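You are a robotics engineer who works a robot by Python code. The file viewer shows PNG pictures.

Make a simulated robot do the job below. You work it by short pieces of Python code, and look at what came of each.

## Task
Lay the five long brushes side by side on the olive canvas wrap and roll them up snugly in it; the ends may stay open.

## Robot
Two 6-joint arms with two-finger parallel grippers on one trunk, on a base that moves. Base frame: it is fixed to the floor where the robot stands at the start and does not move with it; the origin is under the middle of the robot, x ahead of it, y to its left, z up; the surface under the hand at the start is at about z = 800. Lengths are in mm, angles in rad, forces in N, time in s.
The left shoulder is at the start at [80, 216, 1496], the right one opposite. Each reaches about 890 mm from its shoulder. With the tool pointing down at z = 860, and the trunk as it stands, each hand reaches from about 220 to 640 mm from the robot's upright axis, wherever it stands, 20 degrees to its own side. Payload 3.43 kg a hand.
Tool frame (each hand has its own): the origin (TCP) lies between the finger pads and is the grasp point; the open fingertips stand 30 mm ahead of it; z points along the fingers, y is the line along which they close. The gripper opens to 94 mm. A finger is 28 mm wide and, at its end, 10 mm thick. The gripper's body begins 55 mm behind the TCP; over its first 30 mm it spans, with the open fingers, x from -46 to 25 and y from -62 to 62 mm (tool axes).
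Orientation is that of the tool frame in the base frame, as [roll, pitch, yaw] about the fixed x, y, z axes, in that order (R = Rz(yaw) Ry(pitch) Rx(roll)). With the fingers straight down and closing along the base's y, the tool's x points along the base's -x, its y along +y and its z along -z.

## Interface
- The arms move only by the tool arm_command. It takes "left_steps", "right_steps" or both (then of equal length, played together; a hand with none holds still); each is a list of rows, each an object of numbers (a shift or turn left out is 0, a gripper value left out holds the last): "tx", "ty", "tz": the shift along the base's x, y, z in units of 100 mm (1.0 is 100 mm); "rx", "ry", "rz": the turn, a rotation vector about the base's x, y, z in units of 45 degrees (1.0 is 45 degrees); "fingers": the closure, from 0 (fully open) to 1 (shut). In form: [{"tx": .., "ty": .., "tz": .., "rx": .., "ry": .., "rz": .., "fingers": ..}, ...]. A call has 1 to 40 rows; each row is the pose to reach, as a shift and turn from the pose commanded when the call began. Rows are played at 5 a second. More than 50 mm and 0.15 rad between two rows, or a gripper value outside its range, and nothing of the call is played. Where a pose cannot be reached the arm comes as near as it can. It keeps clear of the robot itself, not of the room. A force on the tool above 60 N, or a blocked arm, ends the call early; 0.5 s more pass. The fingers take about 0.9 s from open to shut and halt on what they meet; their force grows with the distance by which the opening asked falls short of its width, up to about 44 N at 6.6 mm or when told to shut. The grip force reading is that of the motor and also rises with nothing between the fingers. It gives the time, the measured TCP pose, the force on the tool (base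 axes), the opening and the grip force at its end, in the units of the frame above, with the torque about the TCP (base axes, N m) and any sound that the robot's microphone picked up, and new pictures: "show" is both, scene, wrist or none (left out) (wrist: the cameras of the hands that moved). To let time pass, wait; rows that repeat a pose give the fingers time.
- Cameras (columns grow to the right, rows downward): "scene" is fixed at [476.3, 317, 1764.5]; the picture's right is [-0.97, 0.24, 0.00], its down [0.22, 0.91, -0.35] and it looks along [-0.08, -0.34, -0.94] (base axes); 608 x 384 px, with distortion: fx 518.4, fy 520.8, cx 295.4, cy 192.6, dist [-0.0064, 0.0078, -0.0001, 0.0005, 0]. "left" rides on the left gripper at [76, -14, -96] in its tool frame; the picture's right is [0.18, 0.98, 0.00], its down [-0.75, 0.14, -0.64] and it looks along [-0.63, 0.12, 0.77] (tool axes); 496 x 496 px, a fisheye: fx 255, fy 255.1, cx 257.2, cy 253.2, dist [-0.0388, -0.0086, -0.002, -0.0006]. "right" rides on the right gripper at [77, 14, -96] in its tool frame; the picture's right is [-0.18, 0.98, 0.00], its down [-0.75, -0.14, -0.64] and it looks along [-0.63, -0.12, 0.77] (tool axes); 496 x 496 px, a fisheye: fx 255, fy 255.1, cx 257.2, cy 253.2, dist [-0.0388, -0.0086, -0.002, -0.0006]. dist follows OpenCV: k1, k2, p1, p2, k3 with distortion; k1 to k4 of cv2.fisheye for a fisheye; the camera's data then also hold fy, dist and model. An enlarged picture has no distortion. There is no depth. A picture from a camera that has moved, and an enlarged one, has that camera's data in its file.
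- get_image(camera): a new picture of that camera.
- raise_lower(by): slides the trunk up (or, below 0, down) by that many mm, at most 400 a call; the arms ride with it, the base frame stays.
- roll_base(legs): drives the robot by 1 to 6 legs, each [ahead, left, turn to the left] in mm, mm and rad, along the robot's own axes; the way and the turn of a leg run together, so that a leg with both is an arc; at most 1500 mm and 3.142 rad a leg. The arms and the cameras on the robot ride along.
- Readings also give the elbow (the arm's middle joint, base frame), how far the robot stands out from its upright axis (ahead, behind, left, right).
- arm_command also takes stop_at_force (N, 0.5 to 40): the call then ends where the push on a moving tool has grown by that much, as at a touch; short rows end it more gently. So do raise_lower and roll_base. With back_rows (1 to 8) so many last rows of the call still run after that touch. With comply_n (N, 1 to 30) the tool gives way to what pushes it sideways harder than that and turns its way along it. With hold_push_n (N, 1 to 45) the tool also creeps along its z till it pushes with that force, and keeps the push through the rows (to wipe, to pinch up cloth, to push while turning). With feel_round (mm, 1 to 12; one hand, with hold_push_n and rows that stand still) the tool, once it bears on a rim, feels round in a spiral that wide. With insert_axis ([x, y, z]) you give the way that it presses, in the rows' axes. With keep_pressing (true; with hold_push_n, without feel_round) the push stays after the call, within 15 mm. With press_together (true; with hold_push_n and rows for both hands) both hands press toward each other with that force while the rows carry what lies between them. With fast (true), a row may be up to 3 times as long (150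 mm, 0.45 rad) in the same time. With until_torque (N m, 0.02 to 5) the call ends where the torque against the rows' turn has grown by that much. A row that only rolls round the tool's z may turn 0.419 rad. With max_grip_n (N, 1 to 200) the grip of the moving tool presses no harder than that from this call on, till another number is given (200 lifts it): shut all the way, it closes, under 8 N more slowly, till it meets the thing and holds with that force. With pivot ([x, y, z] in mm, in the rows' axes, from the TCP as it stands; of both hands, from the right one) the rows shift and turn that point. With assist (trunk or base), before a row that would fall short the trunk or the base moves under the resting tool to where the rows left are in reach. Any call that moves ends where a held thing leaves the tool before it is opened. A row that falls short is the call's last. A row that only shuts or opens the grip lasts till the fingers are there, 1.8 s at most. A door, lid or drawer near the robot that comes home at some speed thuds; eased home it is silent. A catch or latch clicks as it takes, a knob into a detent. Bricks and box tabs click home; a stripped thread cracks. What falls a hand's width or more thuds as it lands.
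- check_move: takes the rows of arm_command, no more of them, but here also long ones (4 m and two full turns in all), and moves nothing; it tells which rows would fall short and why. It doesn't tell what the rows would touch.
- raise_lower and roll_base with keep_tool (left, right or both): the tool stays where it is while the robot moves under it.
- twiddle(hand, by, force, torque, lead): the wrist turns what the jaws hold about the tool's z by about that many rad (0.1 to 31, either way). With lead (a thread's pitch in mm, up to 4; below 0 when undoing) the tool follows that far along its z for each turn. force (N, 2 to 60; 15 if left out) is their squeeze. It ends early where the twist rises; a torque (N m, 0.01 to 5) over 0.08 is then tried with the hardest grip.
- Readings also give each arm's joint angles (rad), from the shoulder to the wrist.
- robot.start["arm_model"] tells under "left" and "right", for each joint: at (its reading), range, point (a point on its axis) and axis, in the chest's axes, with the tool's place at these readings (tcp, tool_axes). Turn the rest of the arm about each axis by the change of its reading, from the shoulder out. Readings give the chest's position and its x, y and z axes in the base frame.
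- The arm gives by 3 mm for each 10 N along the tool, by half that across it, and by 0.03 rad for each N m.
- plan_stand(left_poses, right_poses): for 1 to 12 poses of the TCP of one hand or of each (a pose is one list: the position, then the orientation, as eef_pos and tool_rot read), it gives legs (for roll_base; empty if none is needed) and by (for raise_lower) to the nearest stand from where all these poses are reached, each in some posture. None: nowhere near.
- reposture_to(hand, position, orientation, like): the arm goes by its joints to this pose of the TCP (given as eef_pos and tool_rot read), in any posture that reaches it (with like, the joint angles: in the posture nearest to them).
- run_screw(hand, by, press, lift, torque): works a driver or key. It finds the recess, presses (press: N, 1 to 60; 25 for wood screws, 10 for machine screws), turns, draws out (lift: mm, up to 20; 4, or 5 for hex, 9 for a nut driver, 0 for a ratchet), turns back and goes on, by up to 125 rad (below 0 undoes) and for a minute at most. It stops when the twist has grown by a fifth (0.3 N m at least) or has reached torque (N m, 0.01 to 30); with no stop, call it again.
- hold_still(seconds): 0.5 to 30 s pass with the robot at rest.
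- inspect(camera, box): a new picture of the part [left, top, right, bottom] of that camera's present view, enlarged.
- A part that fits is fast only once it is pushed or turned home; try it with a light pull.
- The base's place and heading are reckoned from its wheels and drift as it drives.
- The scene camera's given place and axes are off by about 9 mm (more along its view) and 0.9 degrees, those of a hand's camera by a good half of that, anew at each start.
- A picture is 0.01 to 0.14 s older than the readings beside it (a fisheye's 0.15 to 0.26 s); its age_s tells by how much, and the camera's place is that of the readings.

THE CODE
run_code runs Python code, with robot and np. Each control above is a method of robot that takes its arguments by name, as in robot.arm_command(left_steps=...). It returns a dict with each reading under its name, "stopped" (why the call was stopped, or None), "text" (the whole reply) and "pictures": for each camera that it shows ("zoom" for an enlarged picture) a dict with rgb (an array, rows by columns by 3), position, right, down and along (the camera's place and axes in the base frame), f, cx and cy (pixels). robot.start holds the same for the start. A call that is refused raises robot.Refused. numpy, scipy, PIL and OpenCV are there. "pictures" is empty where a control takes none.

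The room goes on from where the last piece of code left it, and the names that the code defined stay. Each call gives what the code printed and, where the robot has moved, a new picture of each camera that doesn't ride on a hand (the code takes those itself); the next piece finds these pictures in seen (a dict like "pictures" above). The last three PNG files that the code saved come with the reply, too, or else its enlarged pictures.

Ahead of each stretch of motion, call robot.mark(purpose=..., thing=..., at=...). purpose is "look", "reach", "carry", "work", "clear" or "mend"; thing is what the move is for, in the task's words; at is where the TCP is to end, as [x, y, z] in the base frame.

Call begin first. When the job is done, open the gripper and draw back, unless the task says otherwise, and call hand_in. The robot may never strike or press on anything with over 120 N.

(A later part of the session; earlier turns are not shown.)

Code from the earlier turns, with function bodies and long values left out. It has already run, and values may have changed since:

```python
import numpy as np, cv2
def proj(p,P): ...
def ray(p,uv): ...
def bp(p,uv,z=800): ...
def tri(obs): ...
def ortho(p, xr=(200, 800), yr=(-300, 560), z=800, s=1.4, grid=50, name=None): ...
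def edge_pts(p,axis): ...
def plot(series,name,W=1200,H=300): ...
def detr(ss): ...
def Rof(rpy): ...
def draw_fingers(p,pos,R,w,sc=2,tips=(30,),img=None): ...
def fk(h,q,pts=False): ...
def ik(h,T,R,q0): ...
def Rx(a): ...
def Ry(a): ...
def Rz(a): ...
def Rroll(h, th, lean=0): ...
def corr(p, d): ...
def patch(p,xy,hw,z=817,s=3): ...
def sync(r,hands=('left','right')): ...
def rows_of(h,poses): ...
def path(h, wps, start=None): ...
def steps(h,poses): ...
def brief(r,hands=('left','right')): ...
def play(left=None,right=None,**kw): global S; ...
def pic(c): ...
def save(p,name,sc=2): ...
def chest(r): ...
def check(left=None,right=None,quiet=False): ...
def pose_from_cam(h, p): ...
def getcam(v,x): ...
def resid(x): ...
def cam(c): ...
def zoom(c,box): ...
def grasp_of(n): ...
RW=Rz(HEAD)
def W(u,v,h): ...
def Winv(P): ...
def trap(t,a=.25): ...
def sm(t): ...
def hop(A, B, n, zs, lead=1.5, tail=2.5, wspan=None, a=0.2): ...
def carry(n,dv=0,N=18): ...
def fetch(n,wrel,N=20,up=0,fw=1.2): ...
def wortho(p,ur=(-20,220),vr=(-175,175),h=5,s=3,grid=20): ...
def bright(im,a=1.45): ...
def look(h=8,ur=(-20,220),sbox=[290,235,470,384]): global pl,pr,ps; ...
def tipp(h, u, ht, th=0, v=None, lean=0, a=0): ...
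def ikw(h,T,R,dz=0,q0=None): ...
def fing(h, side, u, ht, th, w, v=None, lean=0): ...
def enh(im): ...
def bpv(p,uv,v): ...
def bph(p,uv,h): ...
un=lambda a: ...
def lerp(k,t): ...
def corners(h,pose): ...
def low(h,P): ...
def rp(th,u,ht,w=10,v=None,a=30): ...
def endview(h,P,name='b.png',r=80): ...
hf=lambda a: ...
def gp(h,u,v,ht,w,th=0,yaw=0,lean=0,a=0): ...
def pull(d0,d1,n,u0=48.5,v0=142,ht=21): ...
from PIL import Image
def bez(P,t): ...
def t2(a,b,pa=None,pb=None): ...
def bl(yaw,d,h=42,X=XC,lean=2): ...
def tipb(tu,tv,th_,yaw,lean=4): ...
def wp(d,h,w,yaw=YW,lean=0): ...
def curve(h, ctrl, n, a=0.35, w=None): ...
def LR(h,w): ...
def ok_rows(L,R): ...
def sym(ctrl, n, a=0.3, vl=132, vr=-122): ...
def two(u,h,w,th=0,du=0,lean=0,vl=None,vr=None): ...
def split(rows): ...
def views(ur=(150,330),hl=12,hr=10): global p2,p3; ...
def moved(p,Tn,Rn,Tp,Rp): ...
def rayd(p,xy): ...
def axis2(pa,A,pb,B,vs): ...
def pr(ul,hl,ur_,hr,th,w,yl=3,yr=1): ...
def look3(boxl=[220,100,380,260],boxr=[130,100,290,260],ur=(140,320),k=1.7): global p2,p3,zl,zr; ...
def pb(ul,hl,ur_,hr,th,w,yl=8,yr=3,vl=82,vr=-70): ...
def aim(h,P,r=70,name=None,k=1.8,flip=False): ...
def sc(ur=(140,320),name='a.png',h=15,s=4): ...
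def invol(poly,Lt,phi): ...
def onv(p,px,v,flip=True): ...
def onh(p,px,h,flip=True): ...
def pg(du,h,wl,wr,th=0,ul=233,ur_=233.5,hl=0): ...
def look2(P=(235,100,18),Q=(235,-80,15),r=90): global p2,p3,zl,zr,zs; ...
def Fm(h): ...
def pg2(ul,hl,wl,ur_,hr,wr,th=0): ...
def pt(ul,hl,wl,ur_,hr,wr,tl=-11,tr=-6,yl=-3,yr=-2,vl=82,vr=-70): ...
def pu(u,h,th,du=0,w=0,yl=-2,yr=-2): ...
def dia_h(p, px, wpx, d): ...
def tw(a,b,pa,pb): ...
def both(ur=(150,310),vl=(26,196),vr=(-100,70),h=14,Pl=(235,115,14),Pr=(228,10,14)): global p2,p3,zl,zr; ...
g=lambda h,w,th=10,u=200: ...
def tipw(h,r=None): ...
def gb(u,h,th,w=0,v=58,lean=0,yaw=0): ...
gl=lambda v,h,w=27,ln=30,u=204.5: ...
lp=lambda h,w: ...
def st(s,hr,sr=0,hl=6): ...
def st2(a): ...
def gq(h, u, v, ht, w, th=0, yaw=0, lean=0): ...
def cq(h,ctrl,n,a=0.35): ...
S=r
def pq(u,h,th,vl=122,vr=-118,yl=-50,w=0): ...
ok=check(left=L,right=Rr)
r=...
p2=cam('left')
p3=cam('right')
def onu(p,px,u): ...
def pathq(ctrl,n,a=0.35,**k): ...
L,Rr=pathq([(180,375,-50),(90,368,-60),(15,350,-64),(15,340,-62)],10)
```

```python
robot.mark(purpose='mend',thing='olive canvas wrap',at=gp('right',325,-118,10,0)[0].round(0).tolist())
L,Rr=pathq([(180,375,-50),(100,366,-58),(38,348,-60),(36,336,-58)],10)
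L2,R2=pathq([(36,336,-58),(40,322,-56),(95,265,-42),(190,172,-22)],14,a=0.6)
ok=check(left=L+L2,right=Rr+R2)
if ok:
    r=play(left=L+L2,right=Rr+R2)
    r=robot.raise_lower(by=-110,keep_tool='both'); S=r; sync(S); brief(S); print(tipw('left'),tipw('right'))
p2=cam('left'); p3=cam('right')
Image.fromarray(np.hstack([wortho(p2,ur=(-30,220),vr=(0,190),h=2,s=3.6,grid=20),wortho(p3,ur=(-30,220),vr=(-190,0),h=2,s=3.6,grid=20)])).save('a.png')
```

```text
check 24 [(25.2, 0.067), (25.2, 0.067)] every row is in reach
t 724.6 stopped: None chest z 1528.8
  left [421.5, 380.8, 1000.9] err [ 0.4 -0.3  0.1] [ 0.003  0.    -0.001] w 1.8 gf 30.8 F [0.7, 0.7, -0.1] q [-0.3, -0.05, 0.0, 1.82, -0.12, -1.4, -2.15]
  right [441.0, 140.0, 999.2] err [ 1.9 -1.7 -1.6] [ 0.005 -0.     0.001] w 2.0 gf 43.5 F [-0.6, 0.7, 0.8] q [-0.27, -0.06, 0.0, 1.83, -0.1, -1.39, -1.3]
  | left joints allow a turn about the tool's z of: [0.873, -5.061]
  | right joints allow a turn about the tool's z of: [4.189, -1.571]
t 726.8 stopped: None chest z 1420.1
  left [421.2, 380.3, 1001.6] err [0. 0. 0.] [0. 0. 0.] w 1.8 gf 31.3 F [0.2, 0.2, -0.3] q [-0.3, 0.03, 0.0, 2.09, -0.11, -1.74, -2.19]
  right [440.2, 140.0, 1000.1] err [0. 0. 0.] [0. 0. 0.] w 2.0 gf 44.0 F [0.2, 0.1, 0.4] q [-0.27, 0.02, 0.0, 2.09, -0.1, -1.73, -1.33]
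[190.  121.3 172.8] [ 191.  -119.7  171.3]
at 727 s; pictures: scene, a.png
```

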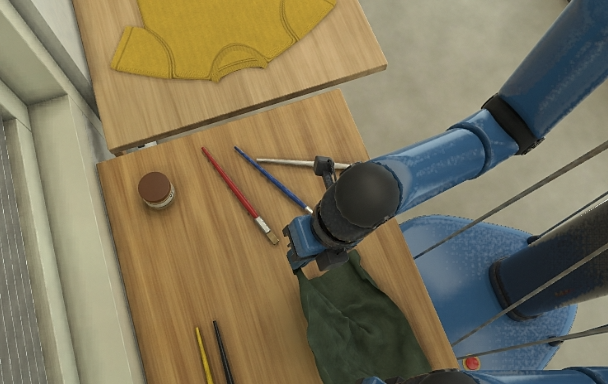

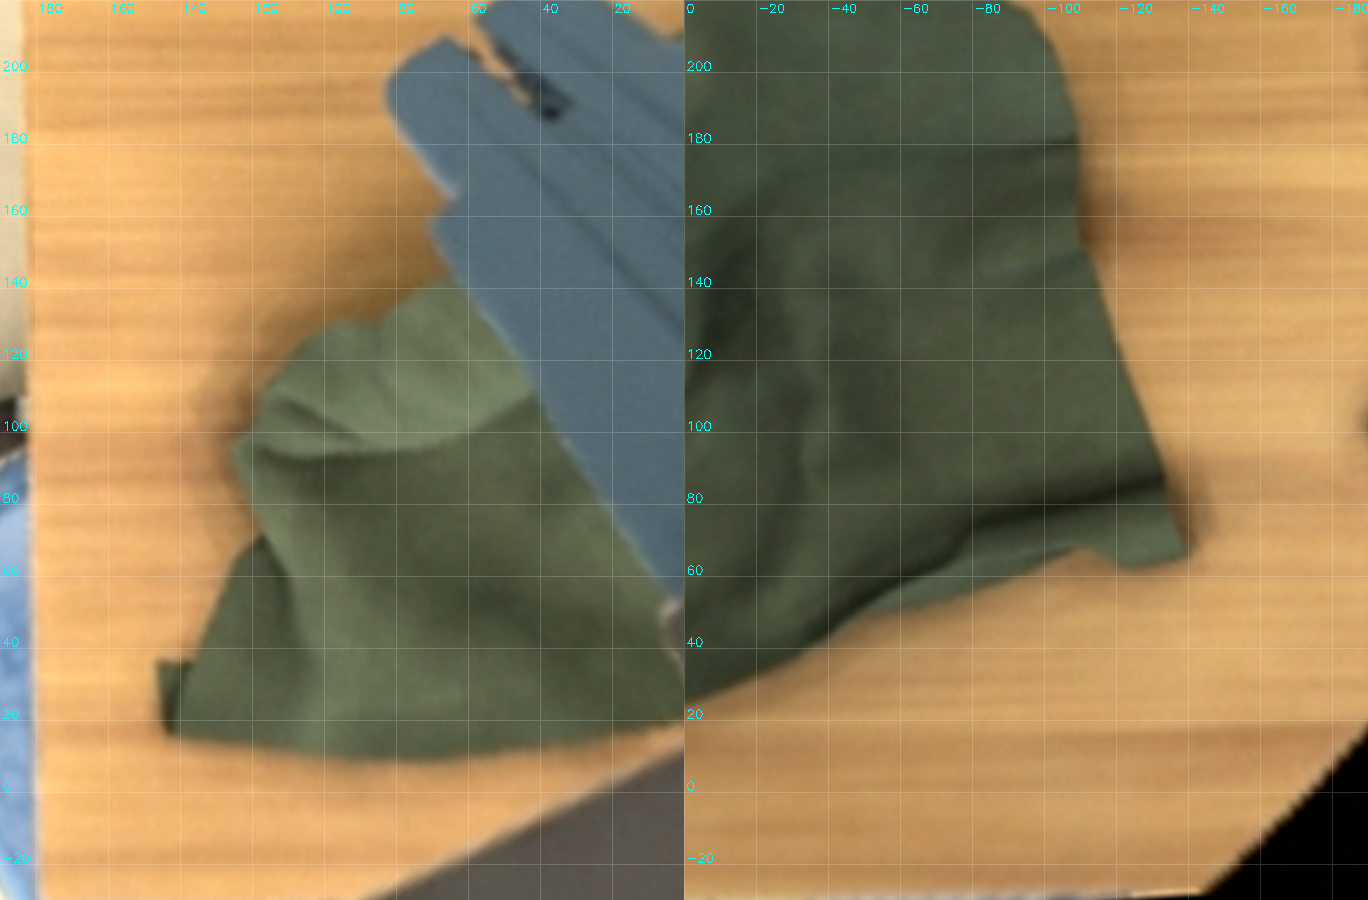

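```python
L=cq('left',[(190,122,172,-50,0,-22,0),(260,124,115,-52,0,-18,0),(335,126,65,-55,0,-18,0),(378,126,48,-55,0,-20,0)],14)
Rr=cq('right',[(190,-118,172,0,0,-22,0),(250,-119,115,0,0,-18,0),(318,-120,65,0,0,-18,0),(355,-120,48,0,0,-20,0)],14)
if check(left=L,right=Rr): r=play(left=L,right=Rr)
p2=cam('left'); p3=cam('right')
Image.fromarray(np.hstack([wortho(p2,ur=(20,390),vr=(0,190),h=2,s=2.7,grid=20),wortho(p3,ur=(20,390),vr=(-190,0),h=2,s=2.7,grid=20)])).save('a.png')
zs=zoom('scene',[200,234,440,384]); Image.fromarray(wortho(zs,ur=(20,390),vr=(-190,120),h=2,s=2.7,grid=20)).save('b.png')
```

```text
check 14 [(23.2, 0.014), (21.4, 0.011)] every row is in reach
t 730.1 stopped: None chest z 1420.1
  left [609.9, 398.8, 875.8] err [ 0.6 -0.4 -1.4] [-0.005 -0.     0.002] w 1.8 gf 31.0 F [1.4, 0.8, -0.3] q [-0.18, 0.52, 0.0, 1.0, -0.06, -1.17, -2.34]
  right [603.9, 154.1, 877.5] err [-0.9  1.9  0.3] [-0.007 -0.003 -0.002] w 2.0 gf 44.7 F [-0.2, 1.1, -0.8] q [-0.18, 0.43, 0.0, 1.14, -0.08, -1.23, -1.37]
  | left joints allow a turn about the tool's z of: [0.524, -5.236]
  | right joints allow a turn about the tool's z of: [4.363, -1.571]
at 730 s; pictures: scene, a.png, b.png
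```

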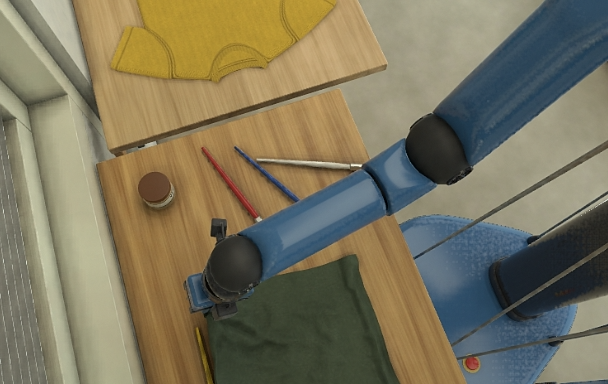

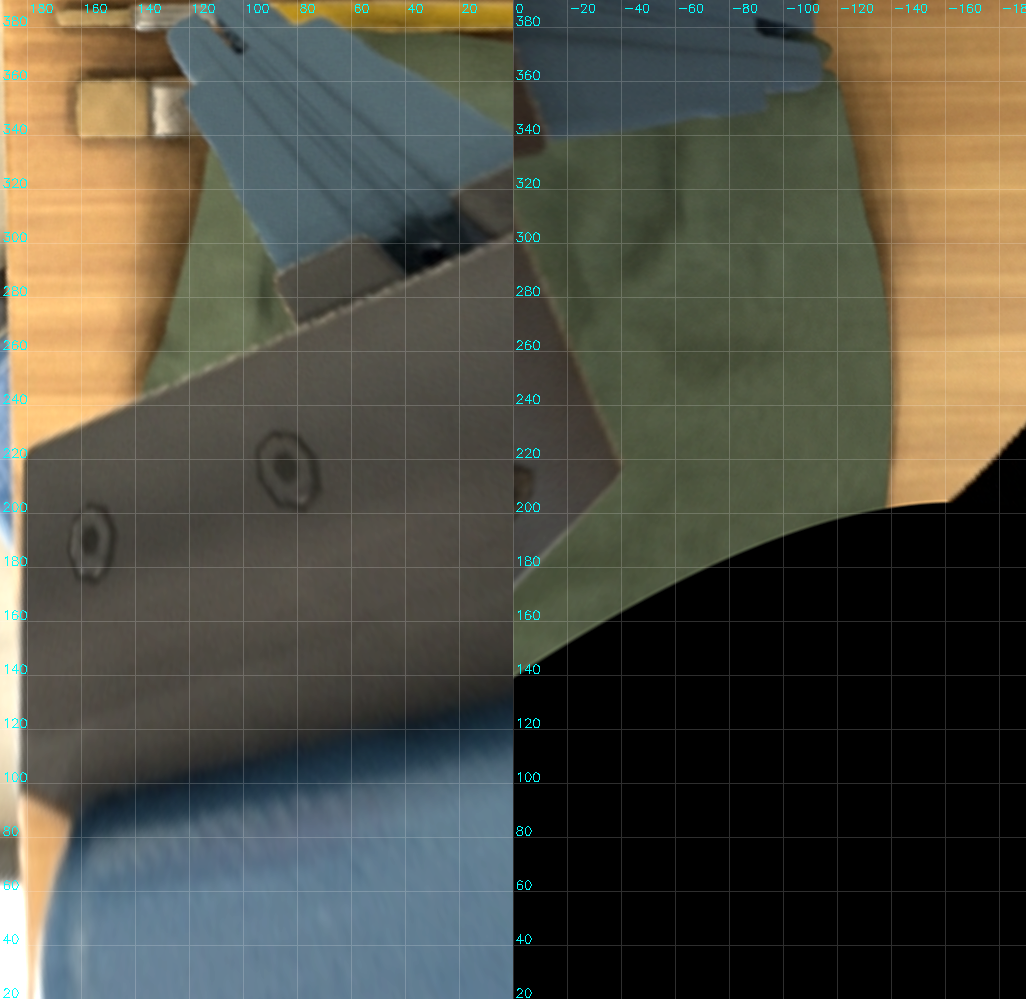

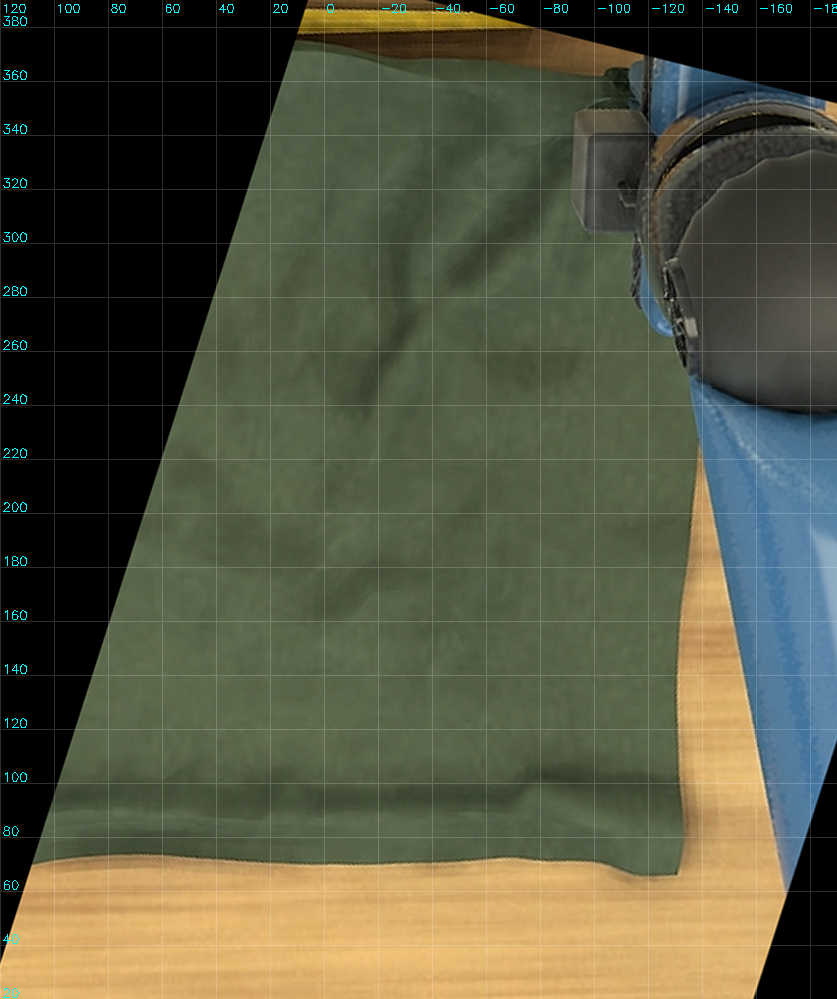

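```python
def two(ctrl,n,du=14,a=0.5):
    out=[]
    for i in range(1,n+1):
        t=i/n; s=a*t+(1-a)*(3*t*t-2*t**3); u,h,th,vl,vr=bez(ctrl,s)
        out.append((gq('left',u+du,vl,h,0,th=th,yaw=-55),gq('right',u,vr,h,0,th=th)))
    return out
rows=two([(357,48,-20,126,-120),(330,80,-18,128,-118),(285,82,-14,130,-116),(262,56,-10,130,-114)],8,du=17)
rows+=two([(262,56,-10,130,-114),(250,36,-8,130,-114),(285,14,-6,130,-114),(306,8,-6,130,-114)],8,du=15)
L,Rr=split(rows); print(low('left',L[-2:]),low('right',Rr[-2:]))
if check(left=L,right=Rr): r=play(left=L,right=Rr)
p2=cam('left'); p3=cam('right')
Image.fromarray(np.hstack([wortho(p2,ur=(140,390),vr=(0,190),h=2,s=3.6,grid=20),wortho(p3,ur=(140,390),vr=(-190,0),h=2,s=3.6,grid=20)])).save('a.png')
zs=zoom('scene',[200,234,440,384]); Image.fromarray(wortho(zs,ur=(20,390),vr=(-190,120),h=2,s=2.7,grid=20)).save('b.png')
```

```text
[8.2, 6.4] [9.1, 7.3]
check 16 [(15.8, 0.029), (15.8, 0.029)] every row is in reach
t 733.8 stopped: None chest z 1420.1
  left [559.2, 400.7, 839.5] err [-0.   1.2  0.7] [-0.     0.005  0.004] w 1.8 gf 30.6 F [-0.2, 0.5, 0.8] q [-0.17, 0.54, 0.0, 0.87, -0.02, -1.32, -2.35]
  right [561.9, 155.2, 837.3] err [-0.7  0.2 -1.5] [-0.001 -0.002 -0.   ] w 2.0 gf 43.9 F [-0.1, -1.2, -0.2] q [-0.19, 0.48, 0.0, 0.98, -0.02, -1.35, -1.38]
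  | left joints allow a turn about the tool's z of: [0.524, -5.236]
  | right joints allow a turn about the tool's z of: [4.363, -1.571]
at 734 s; pictures: scene, a.png, b.png
```

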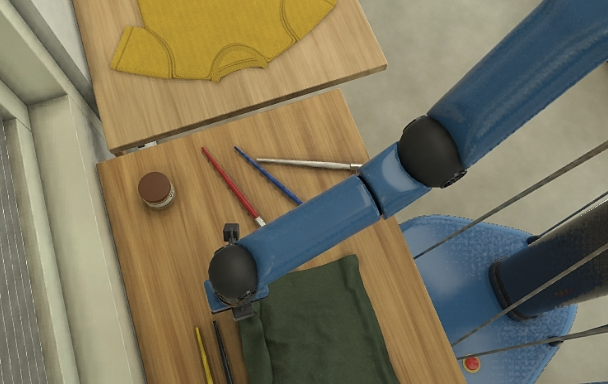

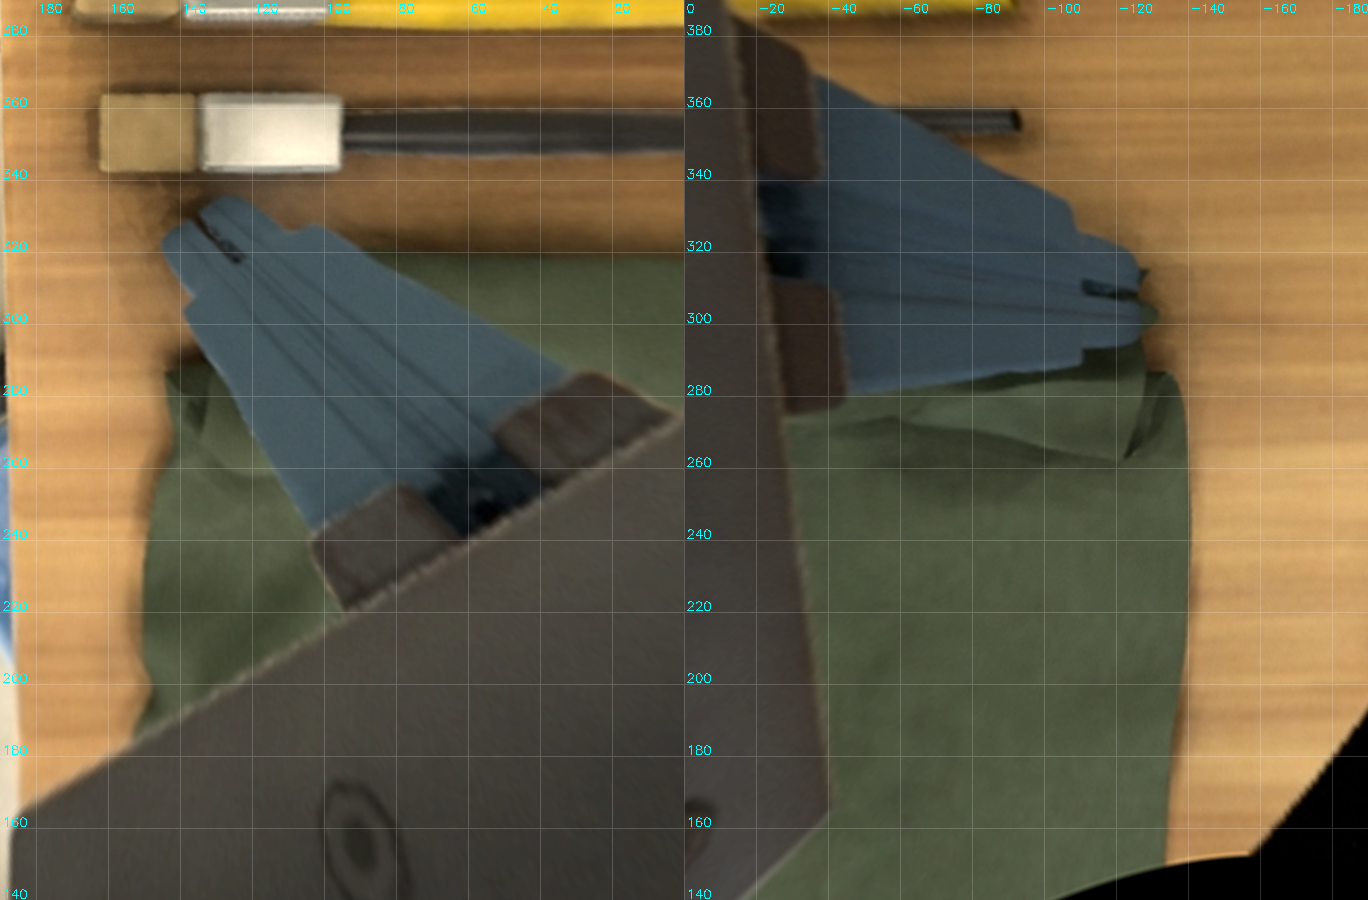

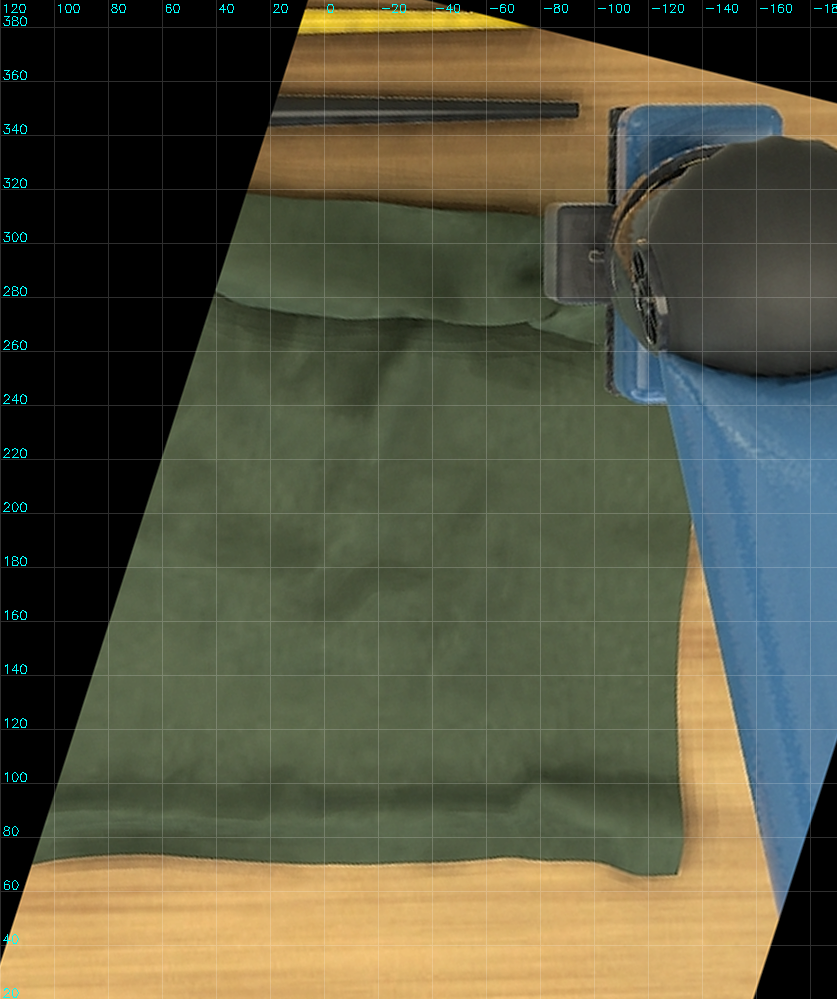

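```python
L=[gq('left',324,130,7,0,th=-6,yaw=-55)]+[gq('left',324,130,7,12,th=-6,yaw=-55)]*2
Rr=[gq('right',317,-114,6,0,th=-6)]+[gq('right',317,-114,6,20,th=-6)]*2
r=play(left=L,right=Rr)
robot.mark(purpose='reach',thing='red long brush',at=gp('right',239,-290,3,24,yaw=19)[0].round(0).tolist())
L=cq('left',[(324,130,7,-55,0,-6,12),(322,132,62,-45,0,-7,14),(362,122,60,-4,0,-10,56),(366,120,36,0,0,-11,56)],10)
Rr=cq('right',[(317,-114,6,0,0,-6,20),(315,-116,65,0,0,-6,20),(250,-270,70,16,0,0,26),(240,-290,30,19,0,0,26)],10)
if check(left=L,right=Rr): r=play(left=L,right=Rr)
p2=cam('left'); p3=cam('right')
Image.fromarray(np.hstack([wortho(p2,ur=(290,410),vr=(60,185),h=7,s=6,grid=10),wortho(p3,ur=(180,300),vr=(-340,-185),h=6,s=6,grid=10)])).save('a.png')
zs=zoom('scene',[180,100,420,300]); Image.fromarray(wortho(zs,ur=(-60,340),vr=(-480,-140),h=6,s=2.6,grid=20)).save('b.png')
for nm,P in (('white ferrule',gp('right',3,-295,12,20,yaw=68)),('white belly',gp('right',60,-318,4,24,yaw=68)),('white belly up',gp('right',60,-318,50,24,yaw=60)),('blue ferrule',gp('right',119,-230,11,20,yaw=30))):
    print(nm,robot.check_move(right_steps=rows_of('right',[P]))['text'][:220])
```

```text
t 735.0 stopped: None chest z 1420.1
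  left [561.8, 400.6, 836.6] err [-0.4  0.9 -1.2] [-0.     0.005  0.004] w 11.7 gf 0.1 F [-0.3, 0.3, -0.7] q [-0.17, 0.56, 0.0, 0.84, -0.02, -1.3, -2.35]
  right [572.2, 155.7, 836.4] err [-1.3 -0.2 -0.4] [-0.001 -0.002 -0.   ] w 19.6 gf 0.0 F [-0.8, 0.1, 0.5] q [-0.19, 0.52, 0.0, 0.9, -0.02, -1.32, -1.38]
  | left joints allow a turn about the tool's z of: [0.524, -5.236]
  | right joints allow a turn about the tool's z of: [4.363, -1.571]
check 10 [(11.6, 0.165), (34.9, 0.064)] every row is in reach
white ferrule right hand would fall short: row 1 (row 1: joint 6 at its end (1 is at the shoulder); short by 17.0 mm and 0.052 rad; no clear posture reaches the last pose from here; it does with the base 0.0 mm ahead and 100.0 to the 
white belly right hand would fall short: row 1 (row 1: joint 6 at its end (1 is at the shoulder); short by 18.0 mm and 0.07 rad; no clear posture reaches the last pose from here; it does with the base 71.0 mm ahead and 71.0 to the l
white belly up every row is in reach
blue ferrule every row is in reach
at 735 s; pictures: scene, a.png, b.png
```

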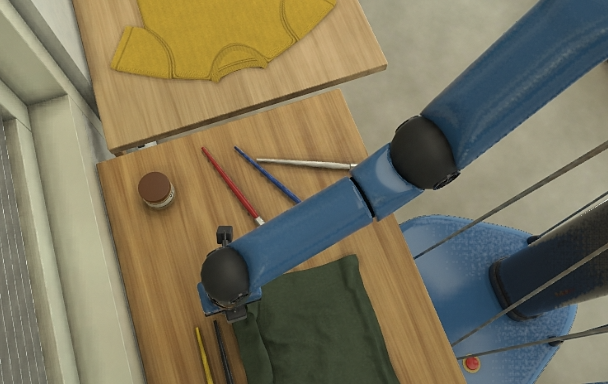

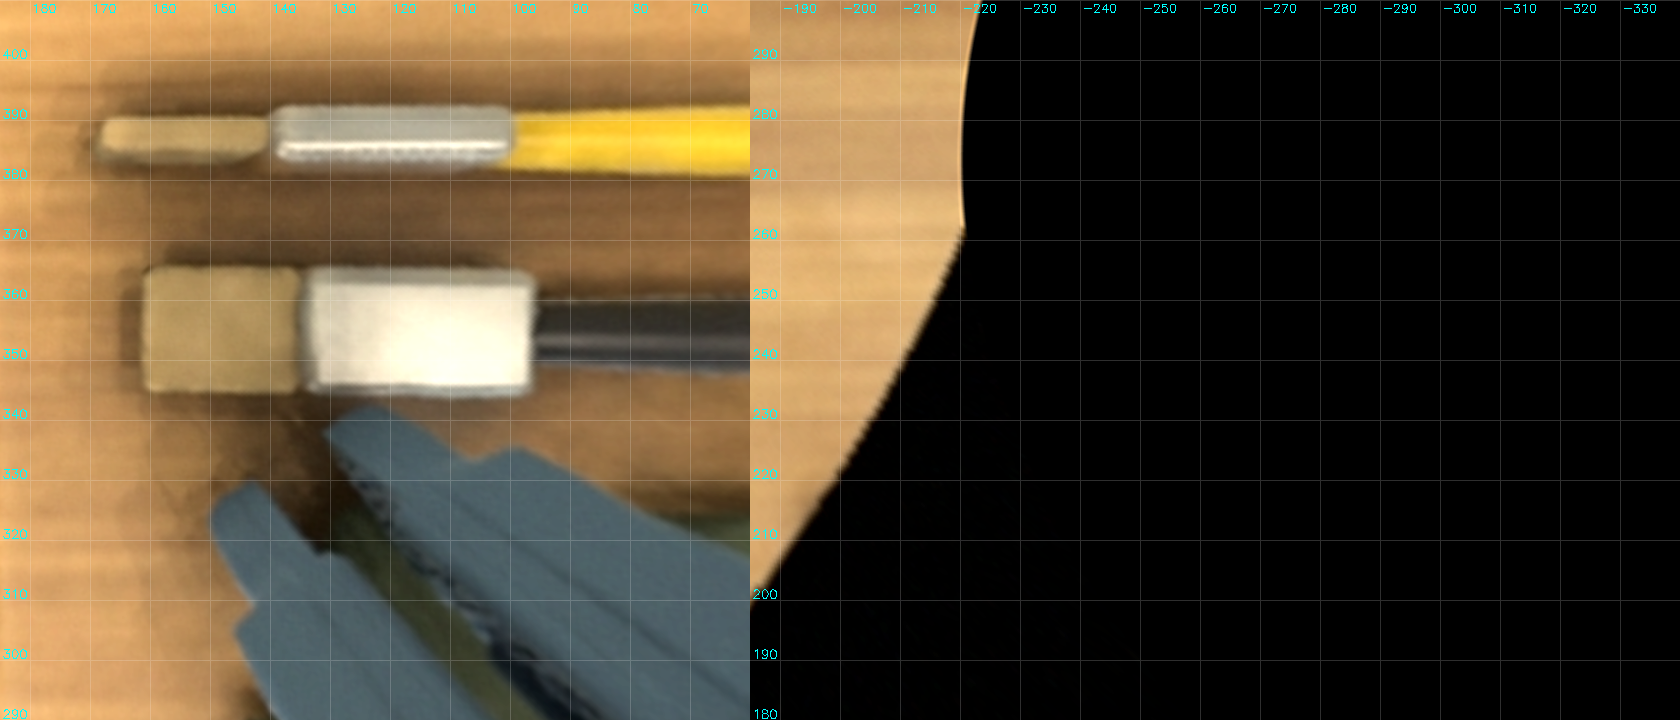

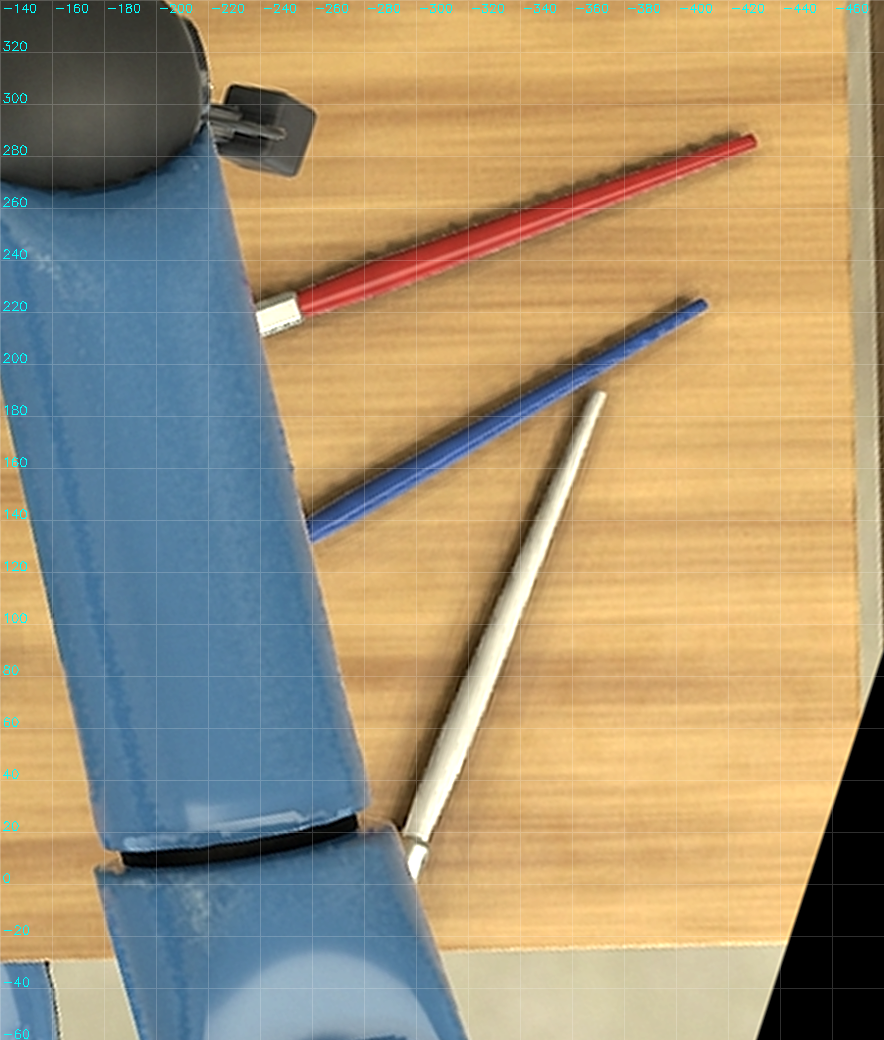

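```python
L=cq('left',[(324,130,7,-55,0,-6,12),(322,132,62,-45,0,-7,14),(364,120,60,-4,0,-10,56),(368,118,36,0,0,-11,56)],12)
Rr=cq('right',[(317,-114,6,0,0,-6,20),(315,-116,65,0,0,-6,20),(250,-270,70,16,0,0,26),(239,-291,28,19.5,0,0,26)],12)
if check(left=L,right=Rr): r=play(left=L,right=Rr)
p2=cam('left'); p3=cam('right')
Image.fromarray(np.hstack([wortho(p2,ur=(290,410),vr=(60,185),h=7,s=6,grid=10),wortho(p3,ur=(190,310),vr=(-380,-230),h=6,s=6,grid=10)])).save('a.png')
zs=zoom('scene',[200,234,440,384]); Image.fromarray(wortho(zs,ur=(20,390),vr=(-190,120),h=2,s=2.7,grid=20)).save('b.png')
print(tipw('left'),tipw('right'))
```

```text
check 12 [(9.9, 0.139), (29.4, 0.054)] every row is in reach
t 738.1 stopped: None chest z 1420.1
  left [603.4, 391.8, 865.6] err [-1.   1.  -0.8] [0.003 0.002 0.007] w 55.7 gf 0.1 F [0.6, 0.1, 0.7] q [-0.19, 0.64, 0.0, 0.78, -0.04, -1.23, -1.37]
  right [510.2, -26.6, 858.9] err [-1.9 -0.3 -0.1] [ 0.002 -0.007  0.001] w 25.7 gf 0.1 F [0.0, 0.0, 0.2] q [0.18, 0.31, 0.0, 1.31, 0.0, -1.61, -2.09]
  | left joints allow a turn about the tool's z of: [1.571, -4.363]
  | right joints allow a turn about the tool's z of: [5.061, -0.873]
[367.  119.2  35.1] [ 237.3 -291.1   27.9]
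at 738 s; pictures: scene, a.png, b.png
```

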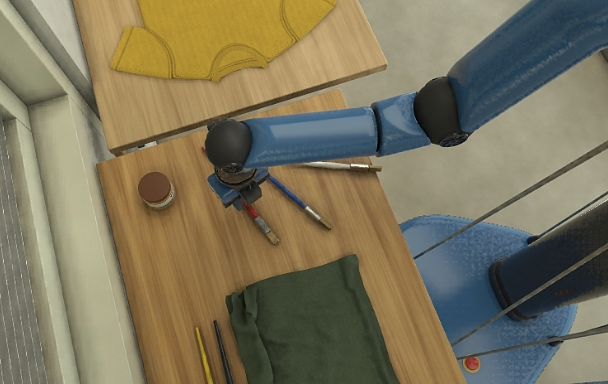

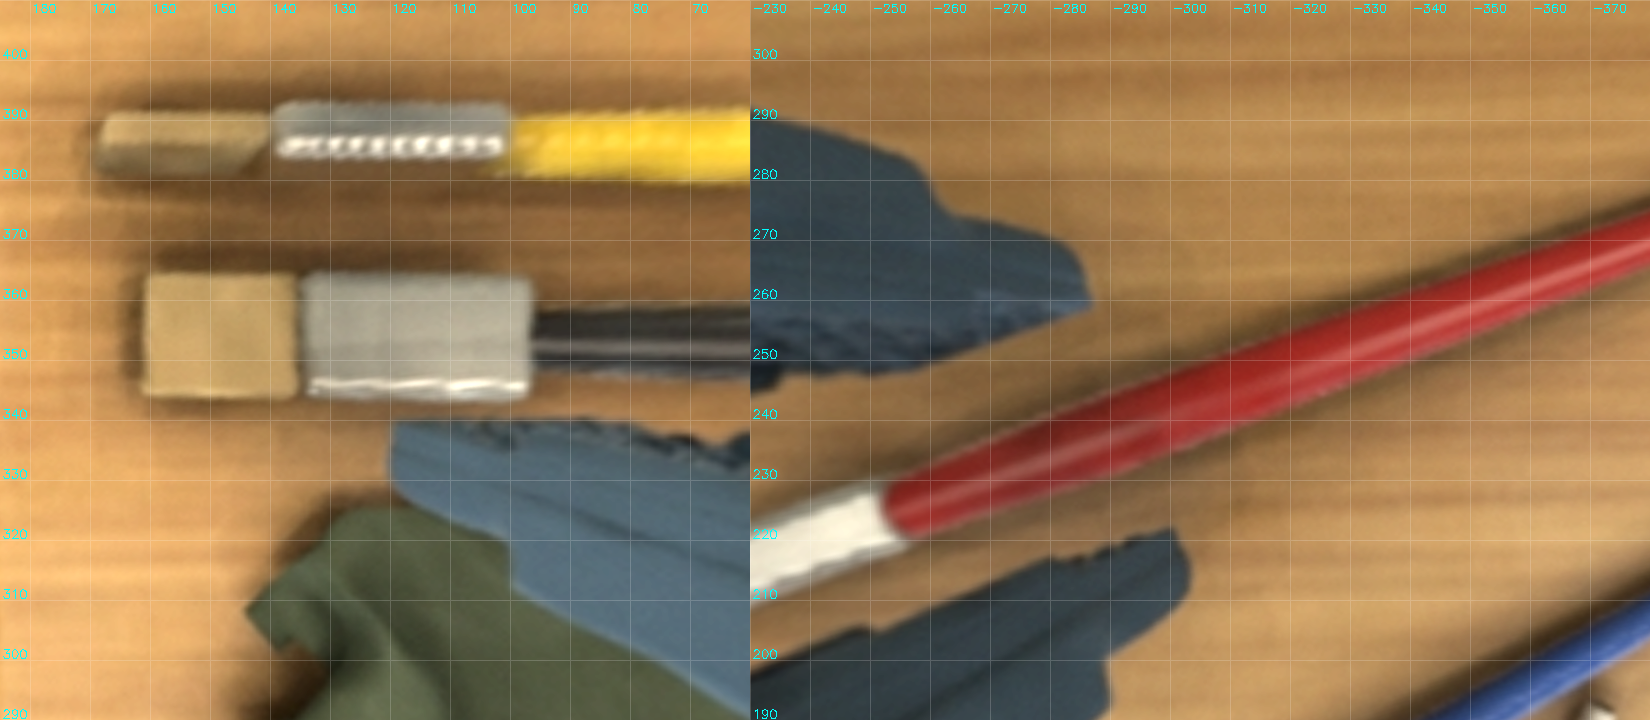

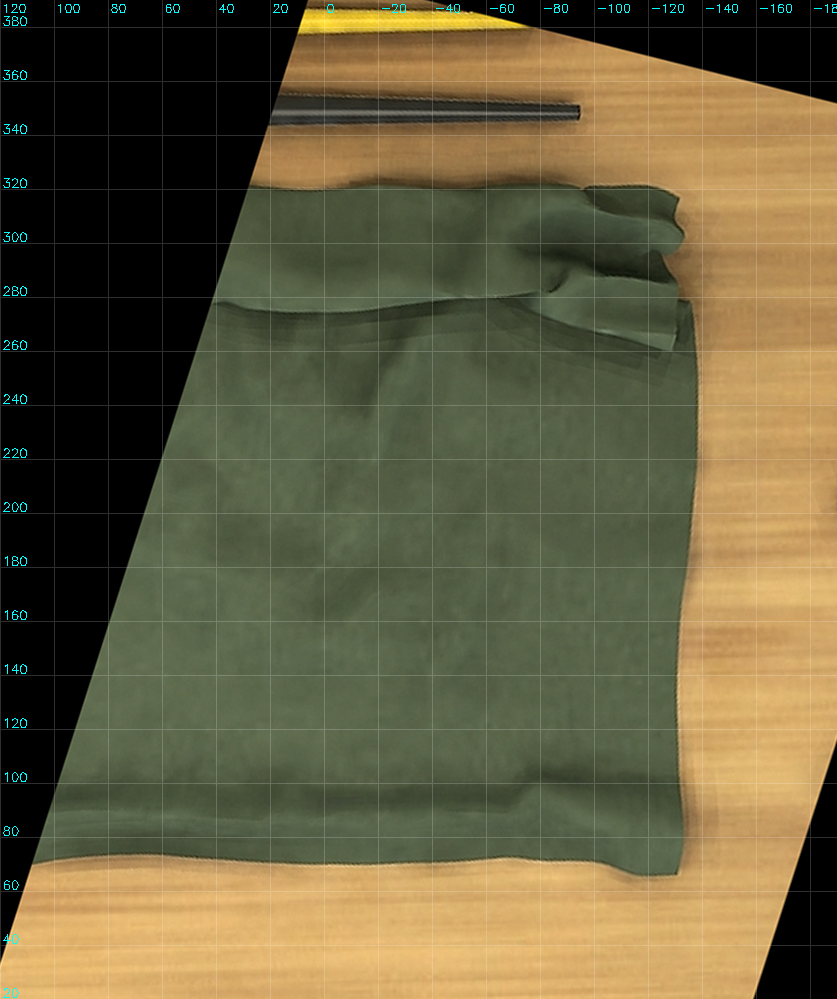

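```python
robot.mark(purpose='reach',thing='long brushes',at=gp('right',239,-291,2.5,24,yaw=20)[0].round(0).tolist())
Rr=[gp('right',239.5,-291,h,w,yaw=20) for h,w in ((19,26),(10,24),(4,24),(3.2,24),(3.2,0),(3.2,0))]
L=[gp('left',368,117,h,w,th=-11) for h,w in ((27,58),(18,58),(11,58),(9.5,58),(9.5,58),(9.5,58))]
print(low('left',L))
if check(left=L,right=Rr,quiet=True): r=play(left=L,right=Rr)
print(tipw('left'),tipw('right'))
zl=aim('left',(368,120,6),90,'b.png',1.3)
```

```text
[20.1, 11.1, 4.1, 2.6, 2.6, 2.6]
t 740.2 stopped: None chest z 1418.7
  left [605.7, 390.0, 839.7] err [ 1.2  0.2 -0.2] [0.003 0.002 0.007] w 57.7 gf 0.1 F [0.9, -0.3, -0.3] q [-0.19, 0.68, 0.0, 0.62, -0.04, -1.12, -1.36]
  right [510.7, -26.0, 833.4] err [-1.9  0.2 -0.8] [ 0.002 -0.006 -0.   ] w 10.9 gf 43.7 F [-0.3, -0.3, 0.0] q [0.18, 0.32, 0.0, 1.22, 0.0, -1.53, -2.09]
  | left joints allow a turn about the tool's z of: [1.571, -4.363]
  | right joints allow a turn about the tool's z of: [5.061, -0.873]
[369.2 117.2   9.2] [ 237.8 -290.6    2.4]
at 740 s; pictures: scene, b.png
```

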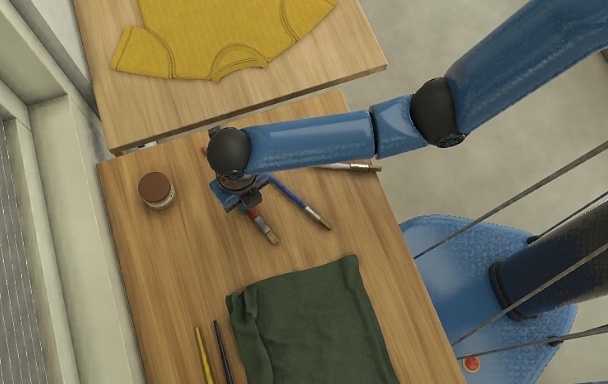

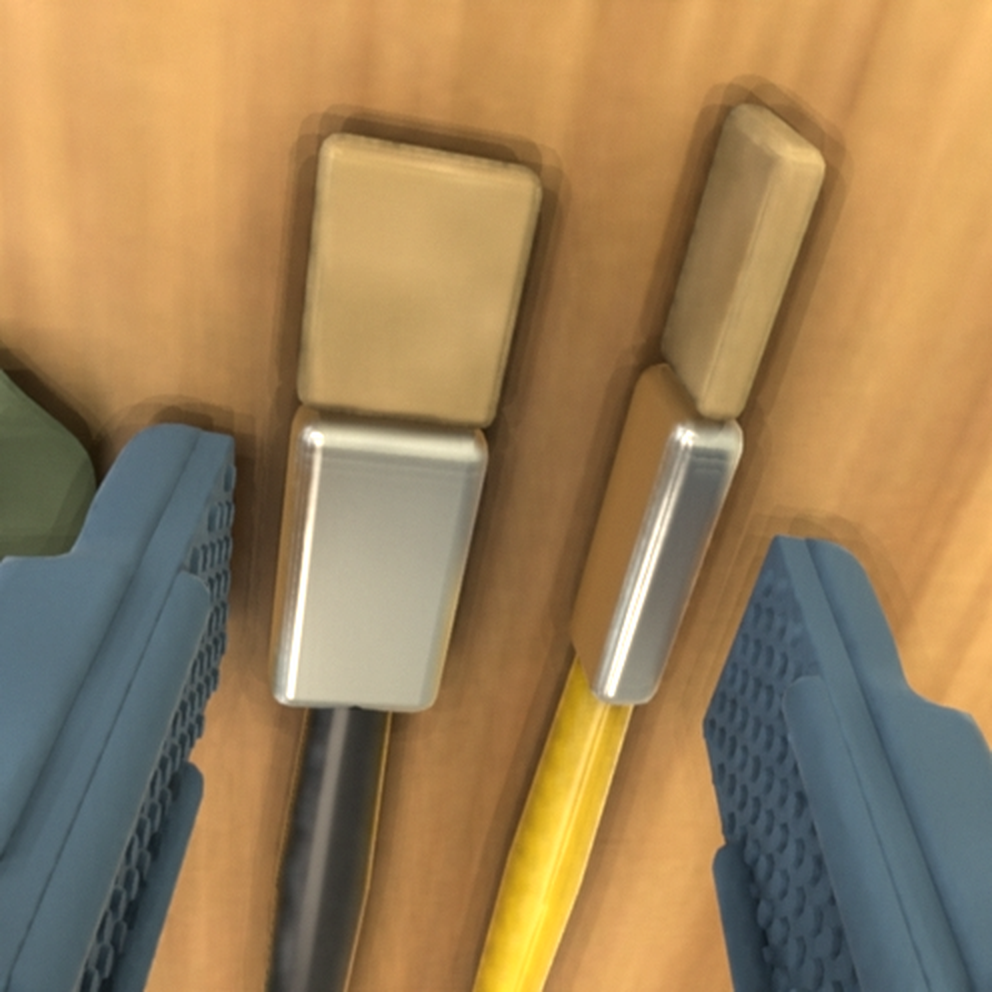

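```python
r=robot.raise_lower(by=-70,keep_tool='both'); S=r; sync(S); brief(S); print(tipw('left'),tipw('right'))
L=[gp('left',u,117,h,w,th=th) for u,h,w,th in ((367,7.5,58,-7),(366.5,5,56,-3),(366.5,3.5,54,-1),(366.5,3.2,44,-1),(366.5,3.2,36,-1),(366.5,3.2,31,-1))]
print(low('left',L))
if check(left=L): 
    r=play(left=L)
    zl=aim('left',(368,110,6),100,'b.png',1.3)
```

```text
t 741.9 stopped: None chest z 1349.9
  left [605.2, 390.0, 840.2] err [0. 0. 0.] [0. 0. 0.] w 57.7 gf 0.1 F [-0.8, 0.1, 0.5] q [-0.19, 0.6, 0.0, 1.0, -0.04, -1.41, -1.38]
  right [512.2, -26.2, 834.4] err [0. 0. 0.] [0. 0. 0.] w 10.9 gf 44.2 F [0.0, -0.1, 0.3] q [0.18, 0.31, 0.0, 1.45, 0.0, -1.75, -2.09]
[368.7 117.2   9.7] [ 239.3 -290.9    3.4]
[3.1, 3.2, 2.9, 2.7, 2.8, 2.8]
check 6 [(2.8, 0.07)] every row is in reach
t 743.9 stopped: None chest z 1350.0
  left [607.2, 391.4, 832.7] err [-1.   1.3 -1.5] [-0.006 -0.002 -0.003] w 31.8 gf 5.2 F [1.0, 0.9, 0.6] q [-0.17, 0.78, 0.0, 0.66, 0.0, -1.42, -1.4]
  | left joints allow a turn about the tool's z of: [1.571, -4.363]
at 744 s; pictures: scene, b.png
```

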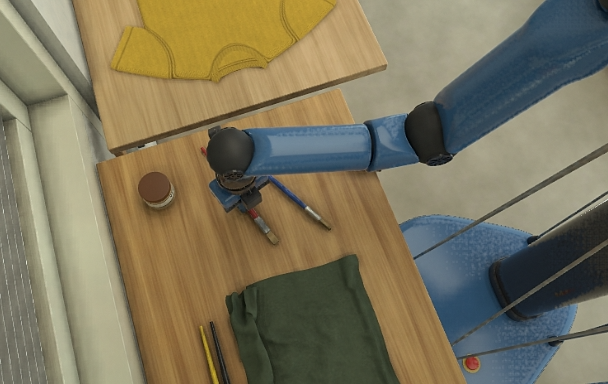

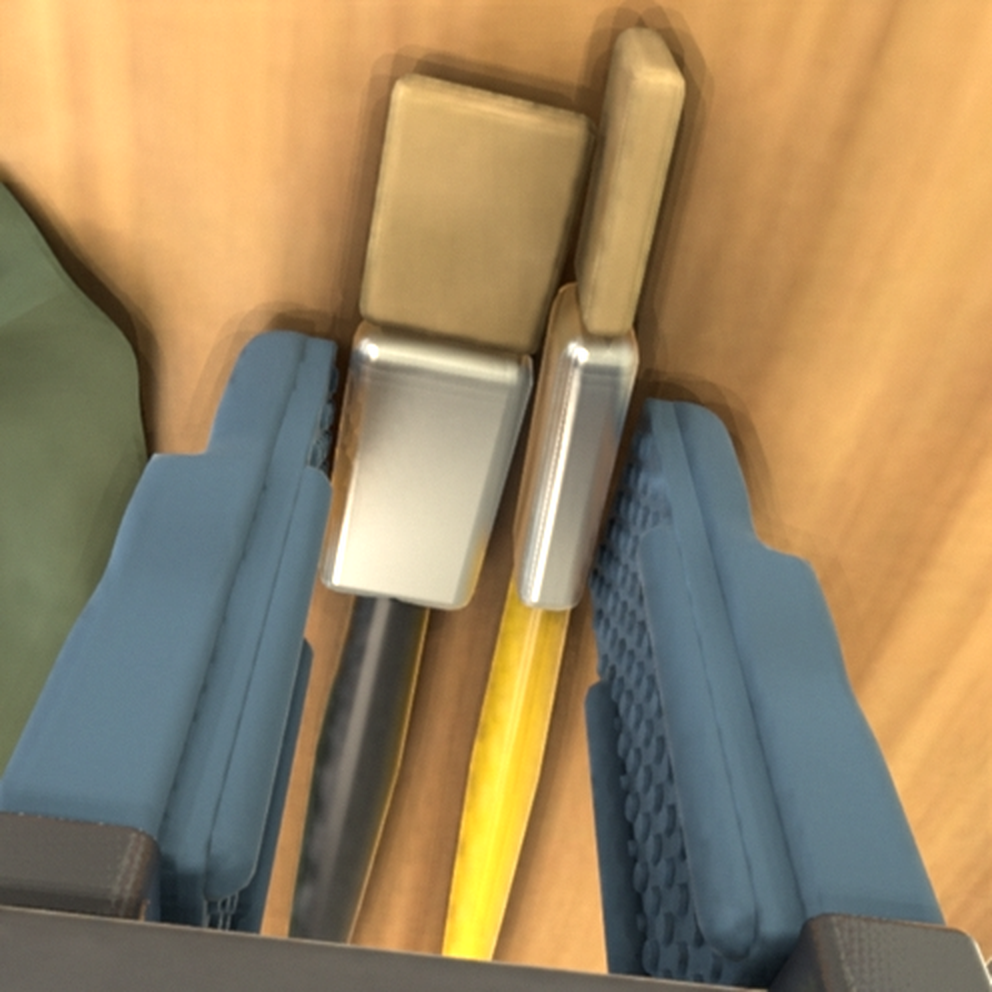

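```python
r=play(left=[gp('left',366.5,117,3.2,w,th=-1) for w in (26,20,20)])
robot.mark(purpose='carry',thing='red long brush',at=gp('right',205,34,4.5,0)[0].round(0).tolist())
L=curve('left',[(366.5,117,3.2,0,0,-1,20),(366,118,30,0,0,-1,20),(360,150,40,0,0,-1,20),(356,165,40,0,0,-1,20)],16)
Rr=curve('right',[(239.3,-291,3.4,20,0,0,0),(239,-290,50,18,0,0,0),(215,-120,50,3,0,0,0),(205,34,45,0,0,0,0),(205,34,10,0,0,0,0)],16)
if check(left=L,right=Rr): r=play(left=L,right=Rr)
print(tipw('left'),tipw('right'))
zs=zoom('scene',[200,234,440,384]); Image.fromarray(wortho(zs,ur=(140,390),vr=(-160,80),h=8,s=3.6,grid=20)).save('a.png')
p3=cam('right'); p2=cam('left')
Image.fromarray(wortho(p3,ur=(150,260),vr=(-125,160),h=10,s=5,grid=10)).save('c.png')
Image.fromarray(wortho(p2,ur=(150,400),vr=(40,200),h=6,s=4,grid=10)).save('b.png')
```

```text
t 754.3 stopped: None chest z 1350.0
  left [606.8, 391.0, 833.2] err [-1.4  0.9 -1. ] [-0.007 -0.002 -0.003] w 30.4 gf 42.0 F [-0.1, -0.2, -1.4] q [-0.18, 0.78, 0.0, 0.66, 0.0, -1.42, -1.4]
  | left joints allow a turn about the tool's z of: [1.571, -4.363]
check 16 [(5.8, 0.0), (40.2, 0.044)] every row is in reach
t 758.1 stopped: None chest z 1350.0
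  left [593.8, 437.8, 870.5] err [-0.3  0.6 -0.5] [-0.007 -0.002 -0.003] w 30.4 gf 42.1 F [0.4, 0.0, -0.9] q [-0.09, 0.67, 0.0, 0.97, 0.0, -1.62, -1.48]
  right [453.5, 295.1, 840.5] err [-0.4 -0.2 -0.5] [-0.     0.006 -0.   ] w 10.9 gf 44.0 F [-0.2, -0.4, -1.2] q [-0.52, 0.39, 0.0, 1.35, 0.0, -1.74, -1.05]
  | left joints allow a turn about the tool's z of: [1.396, -4.363]
  | right joints allow a turn about the tool's z of: [4.014, -1.92]
[355.8 165.4  39.5] [204.4  33.9   9.5]
at 759 s; pictures: scene, a.png, c.png, b.png
```

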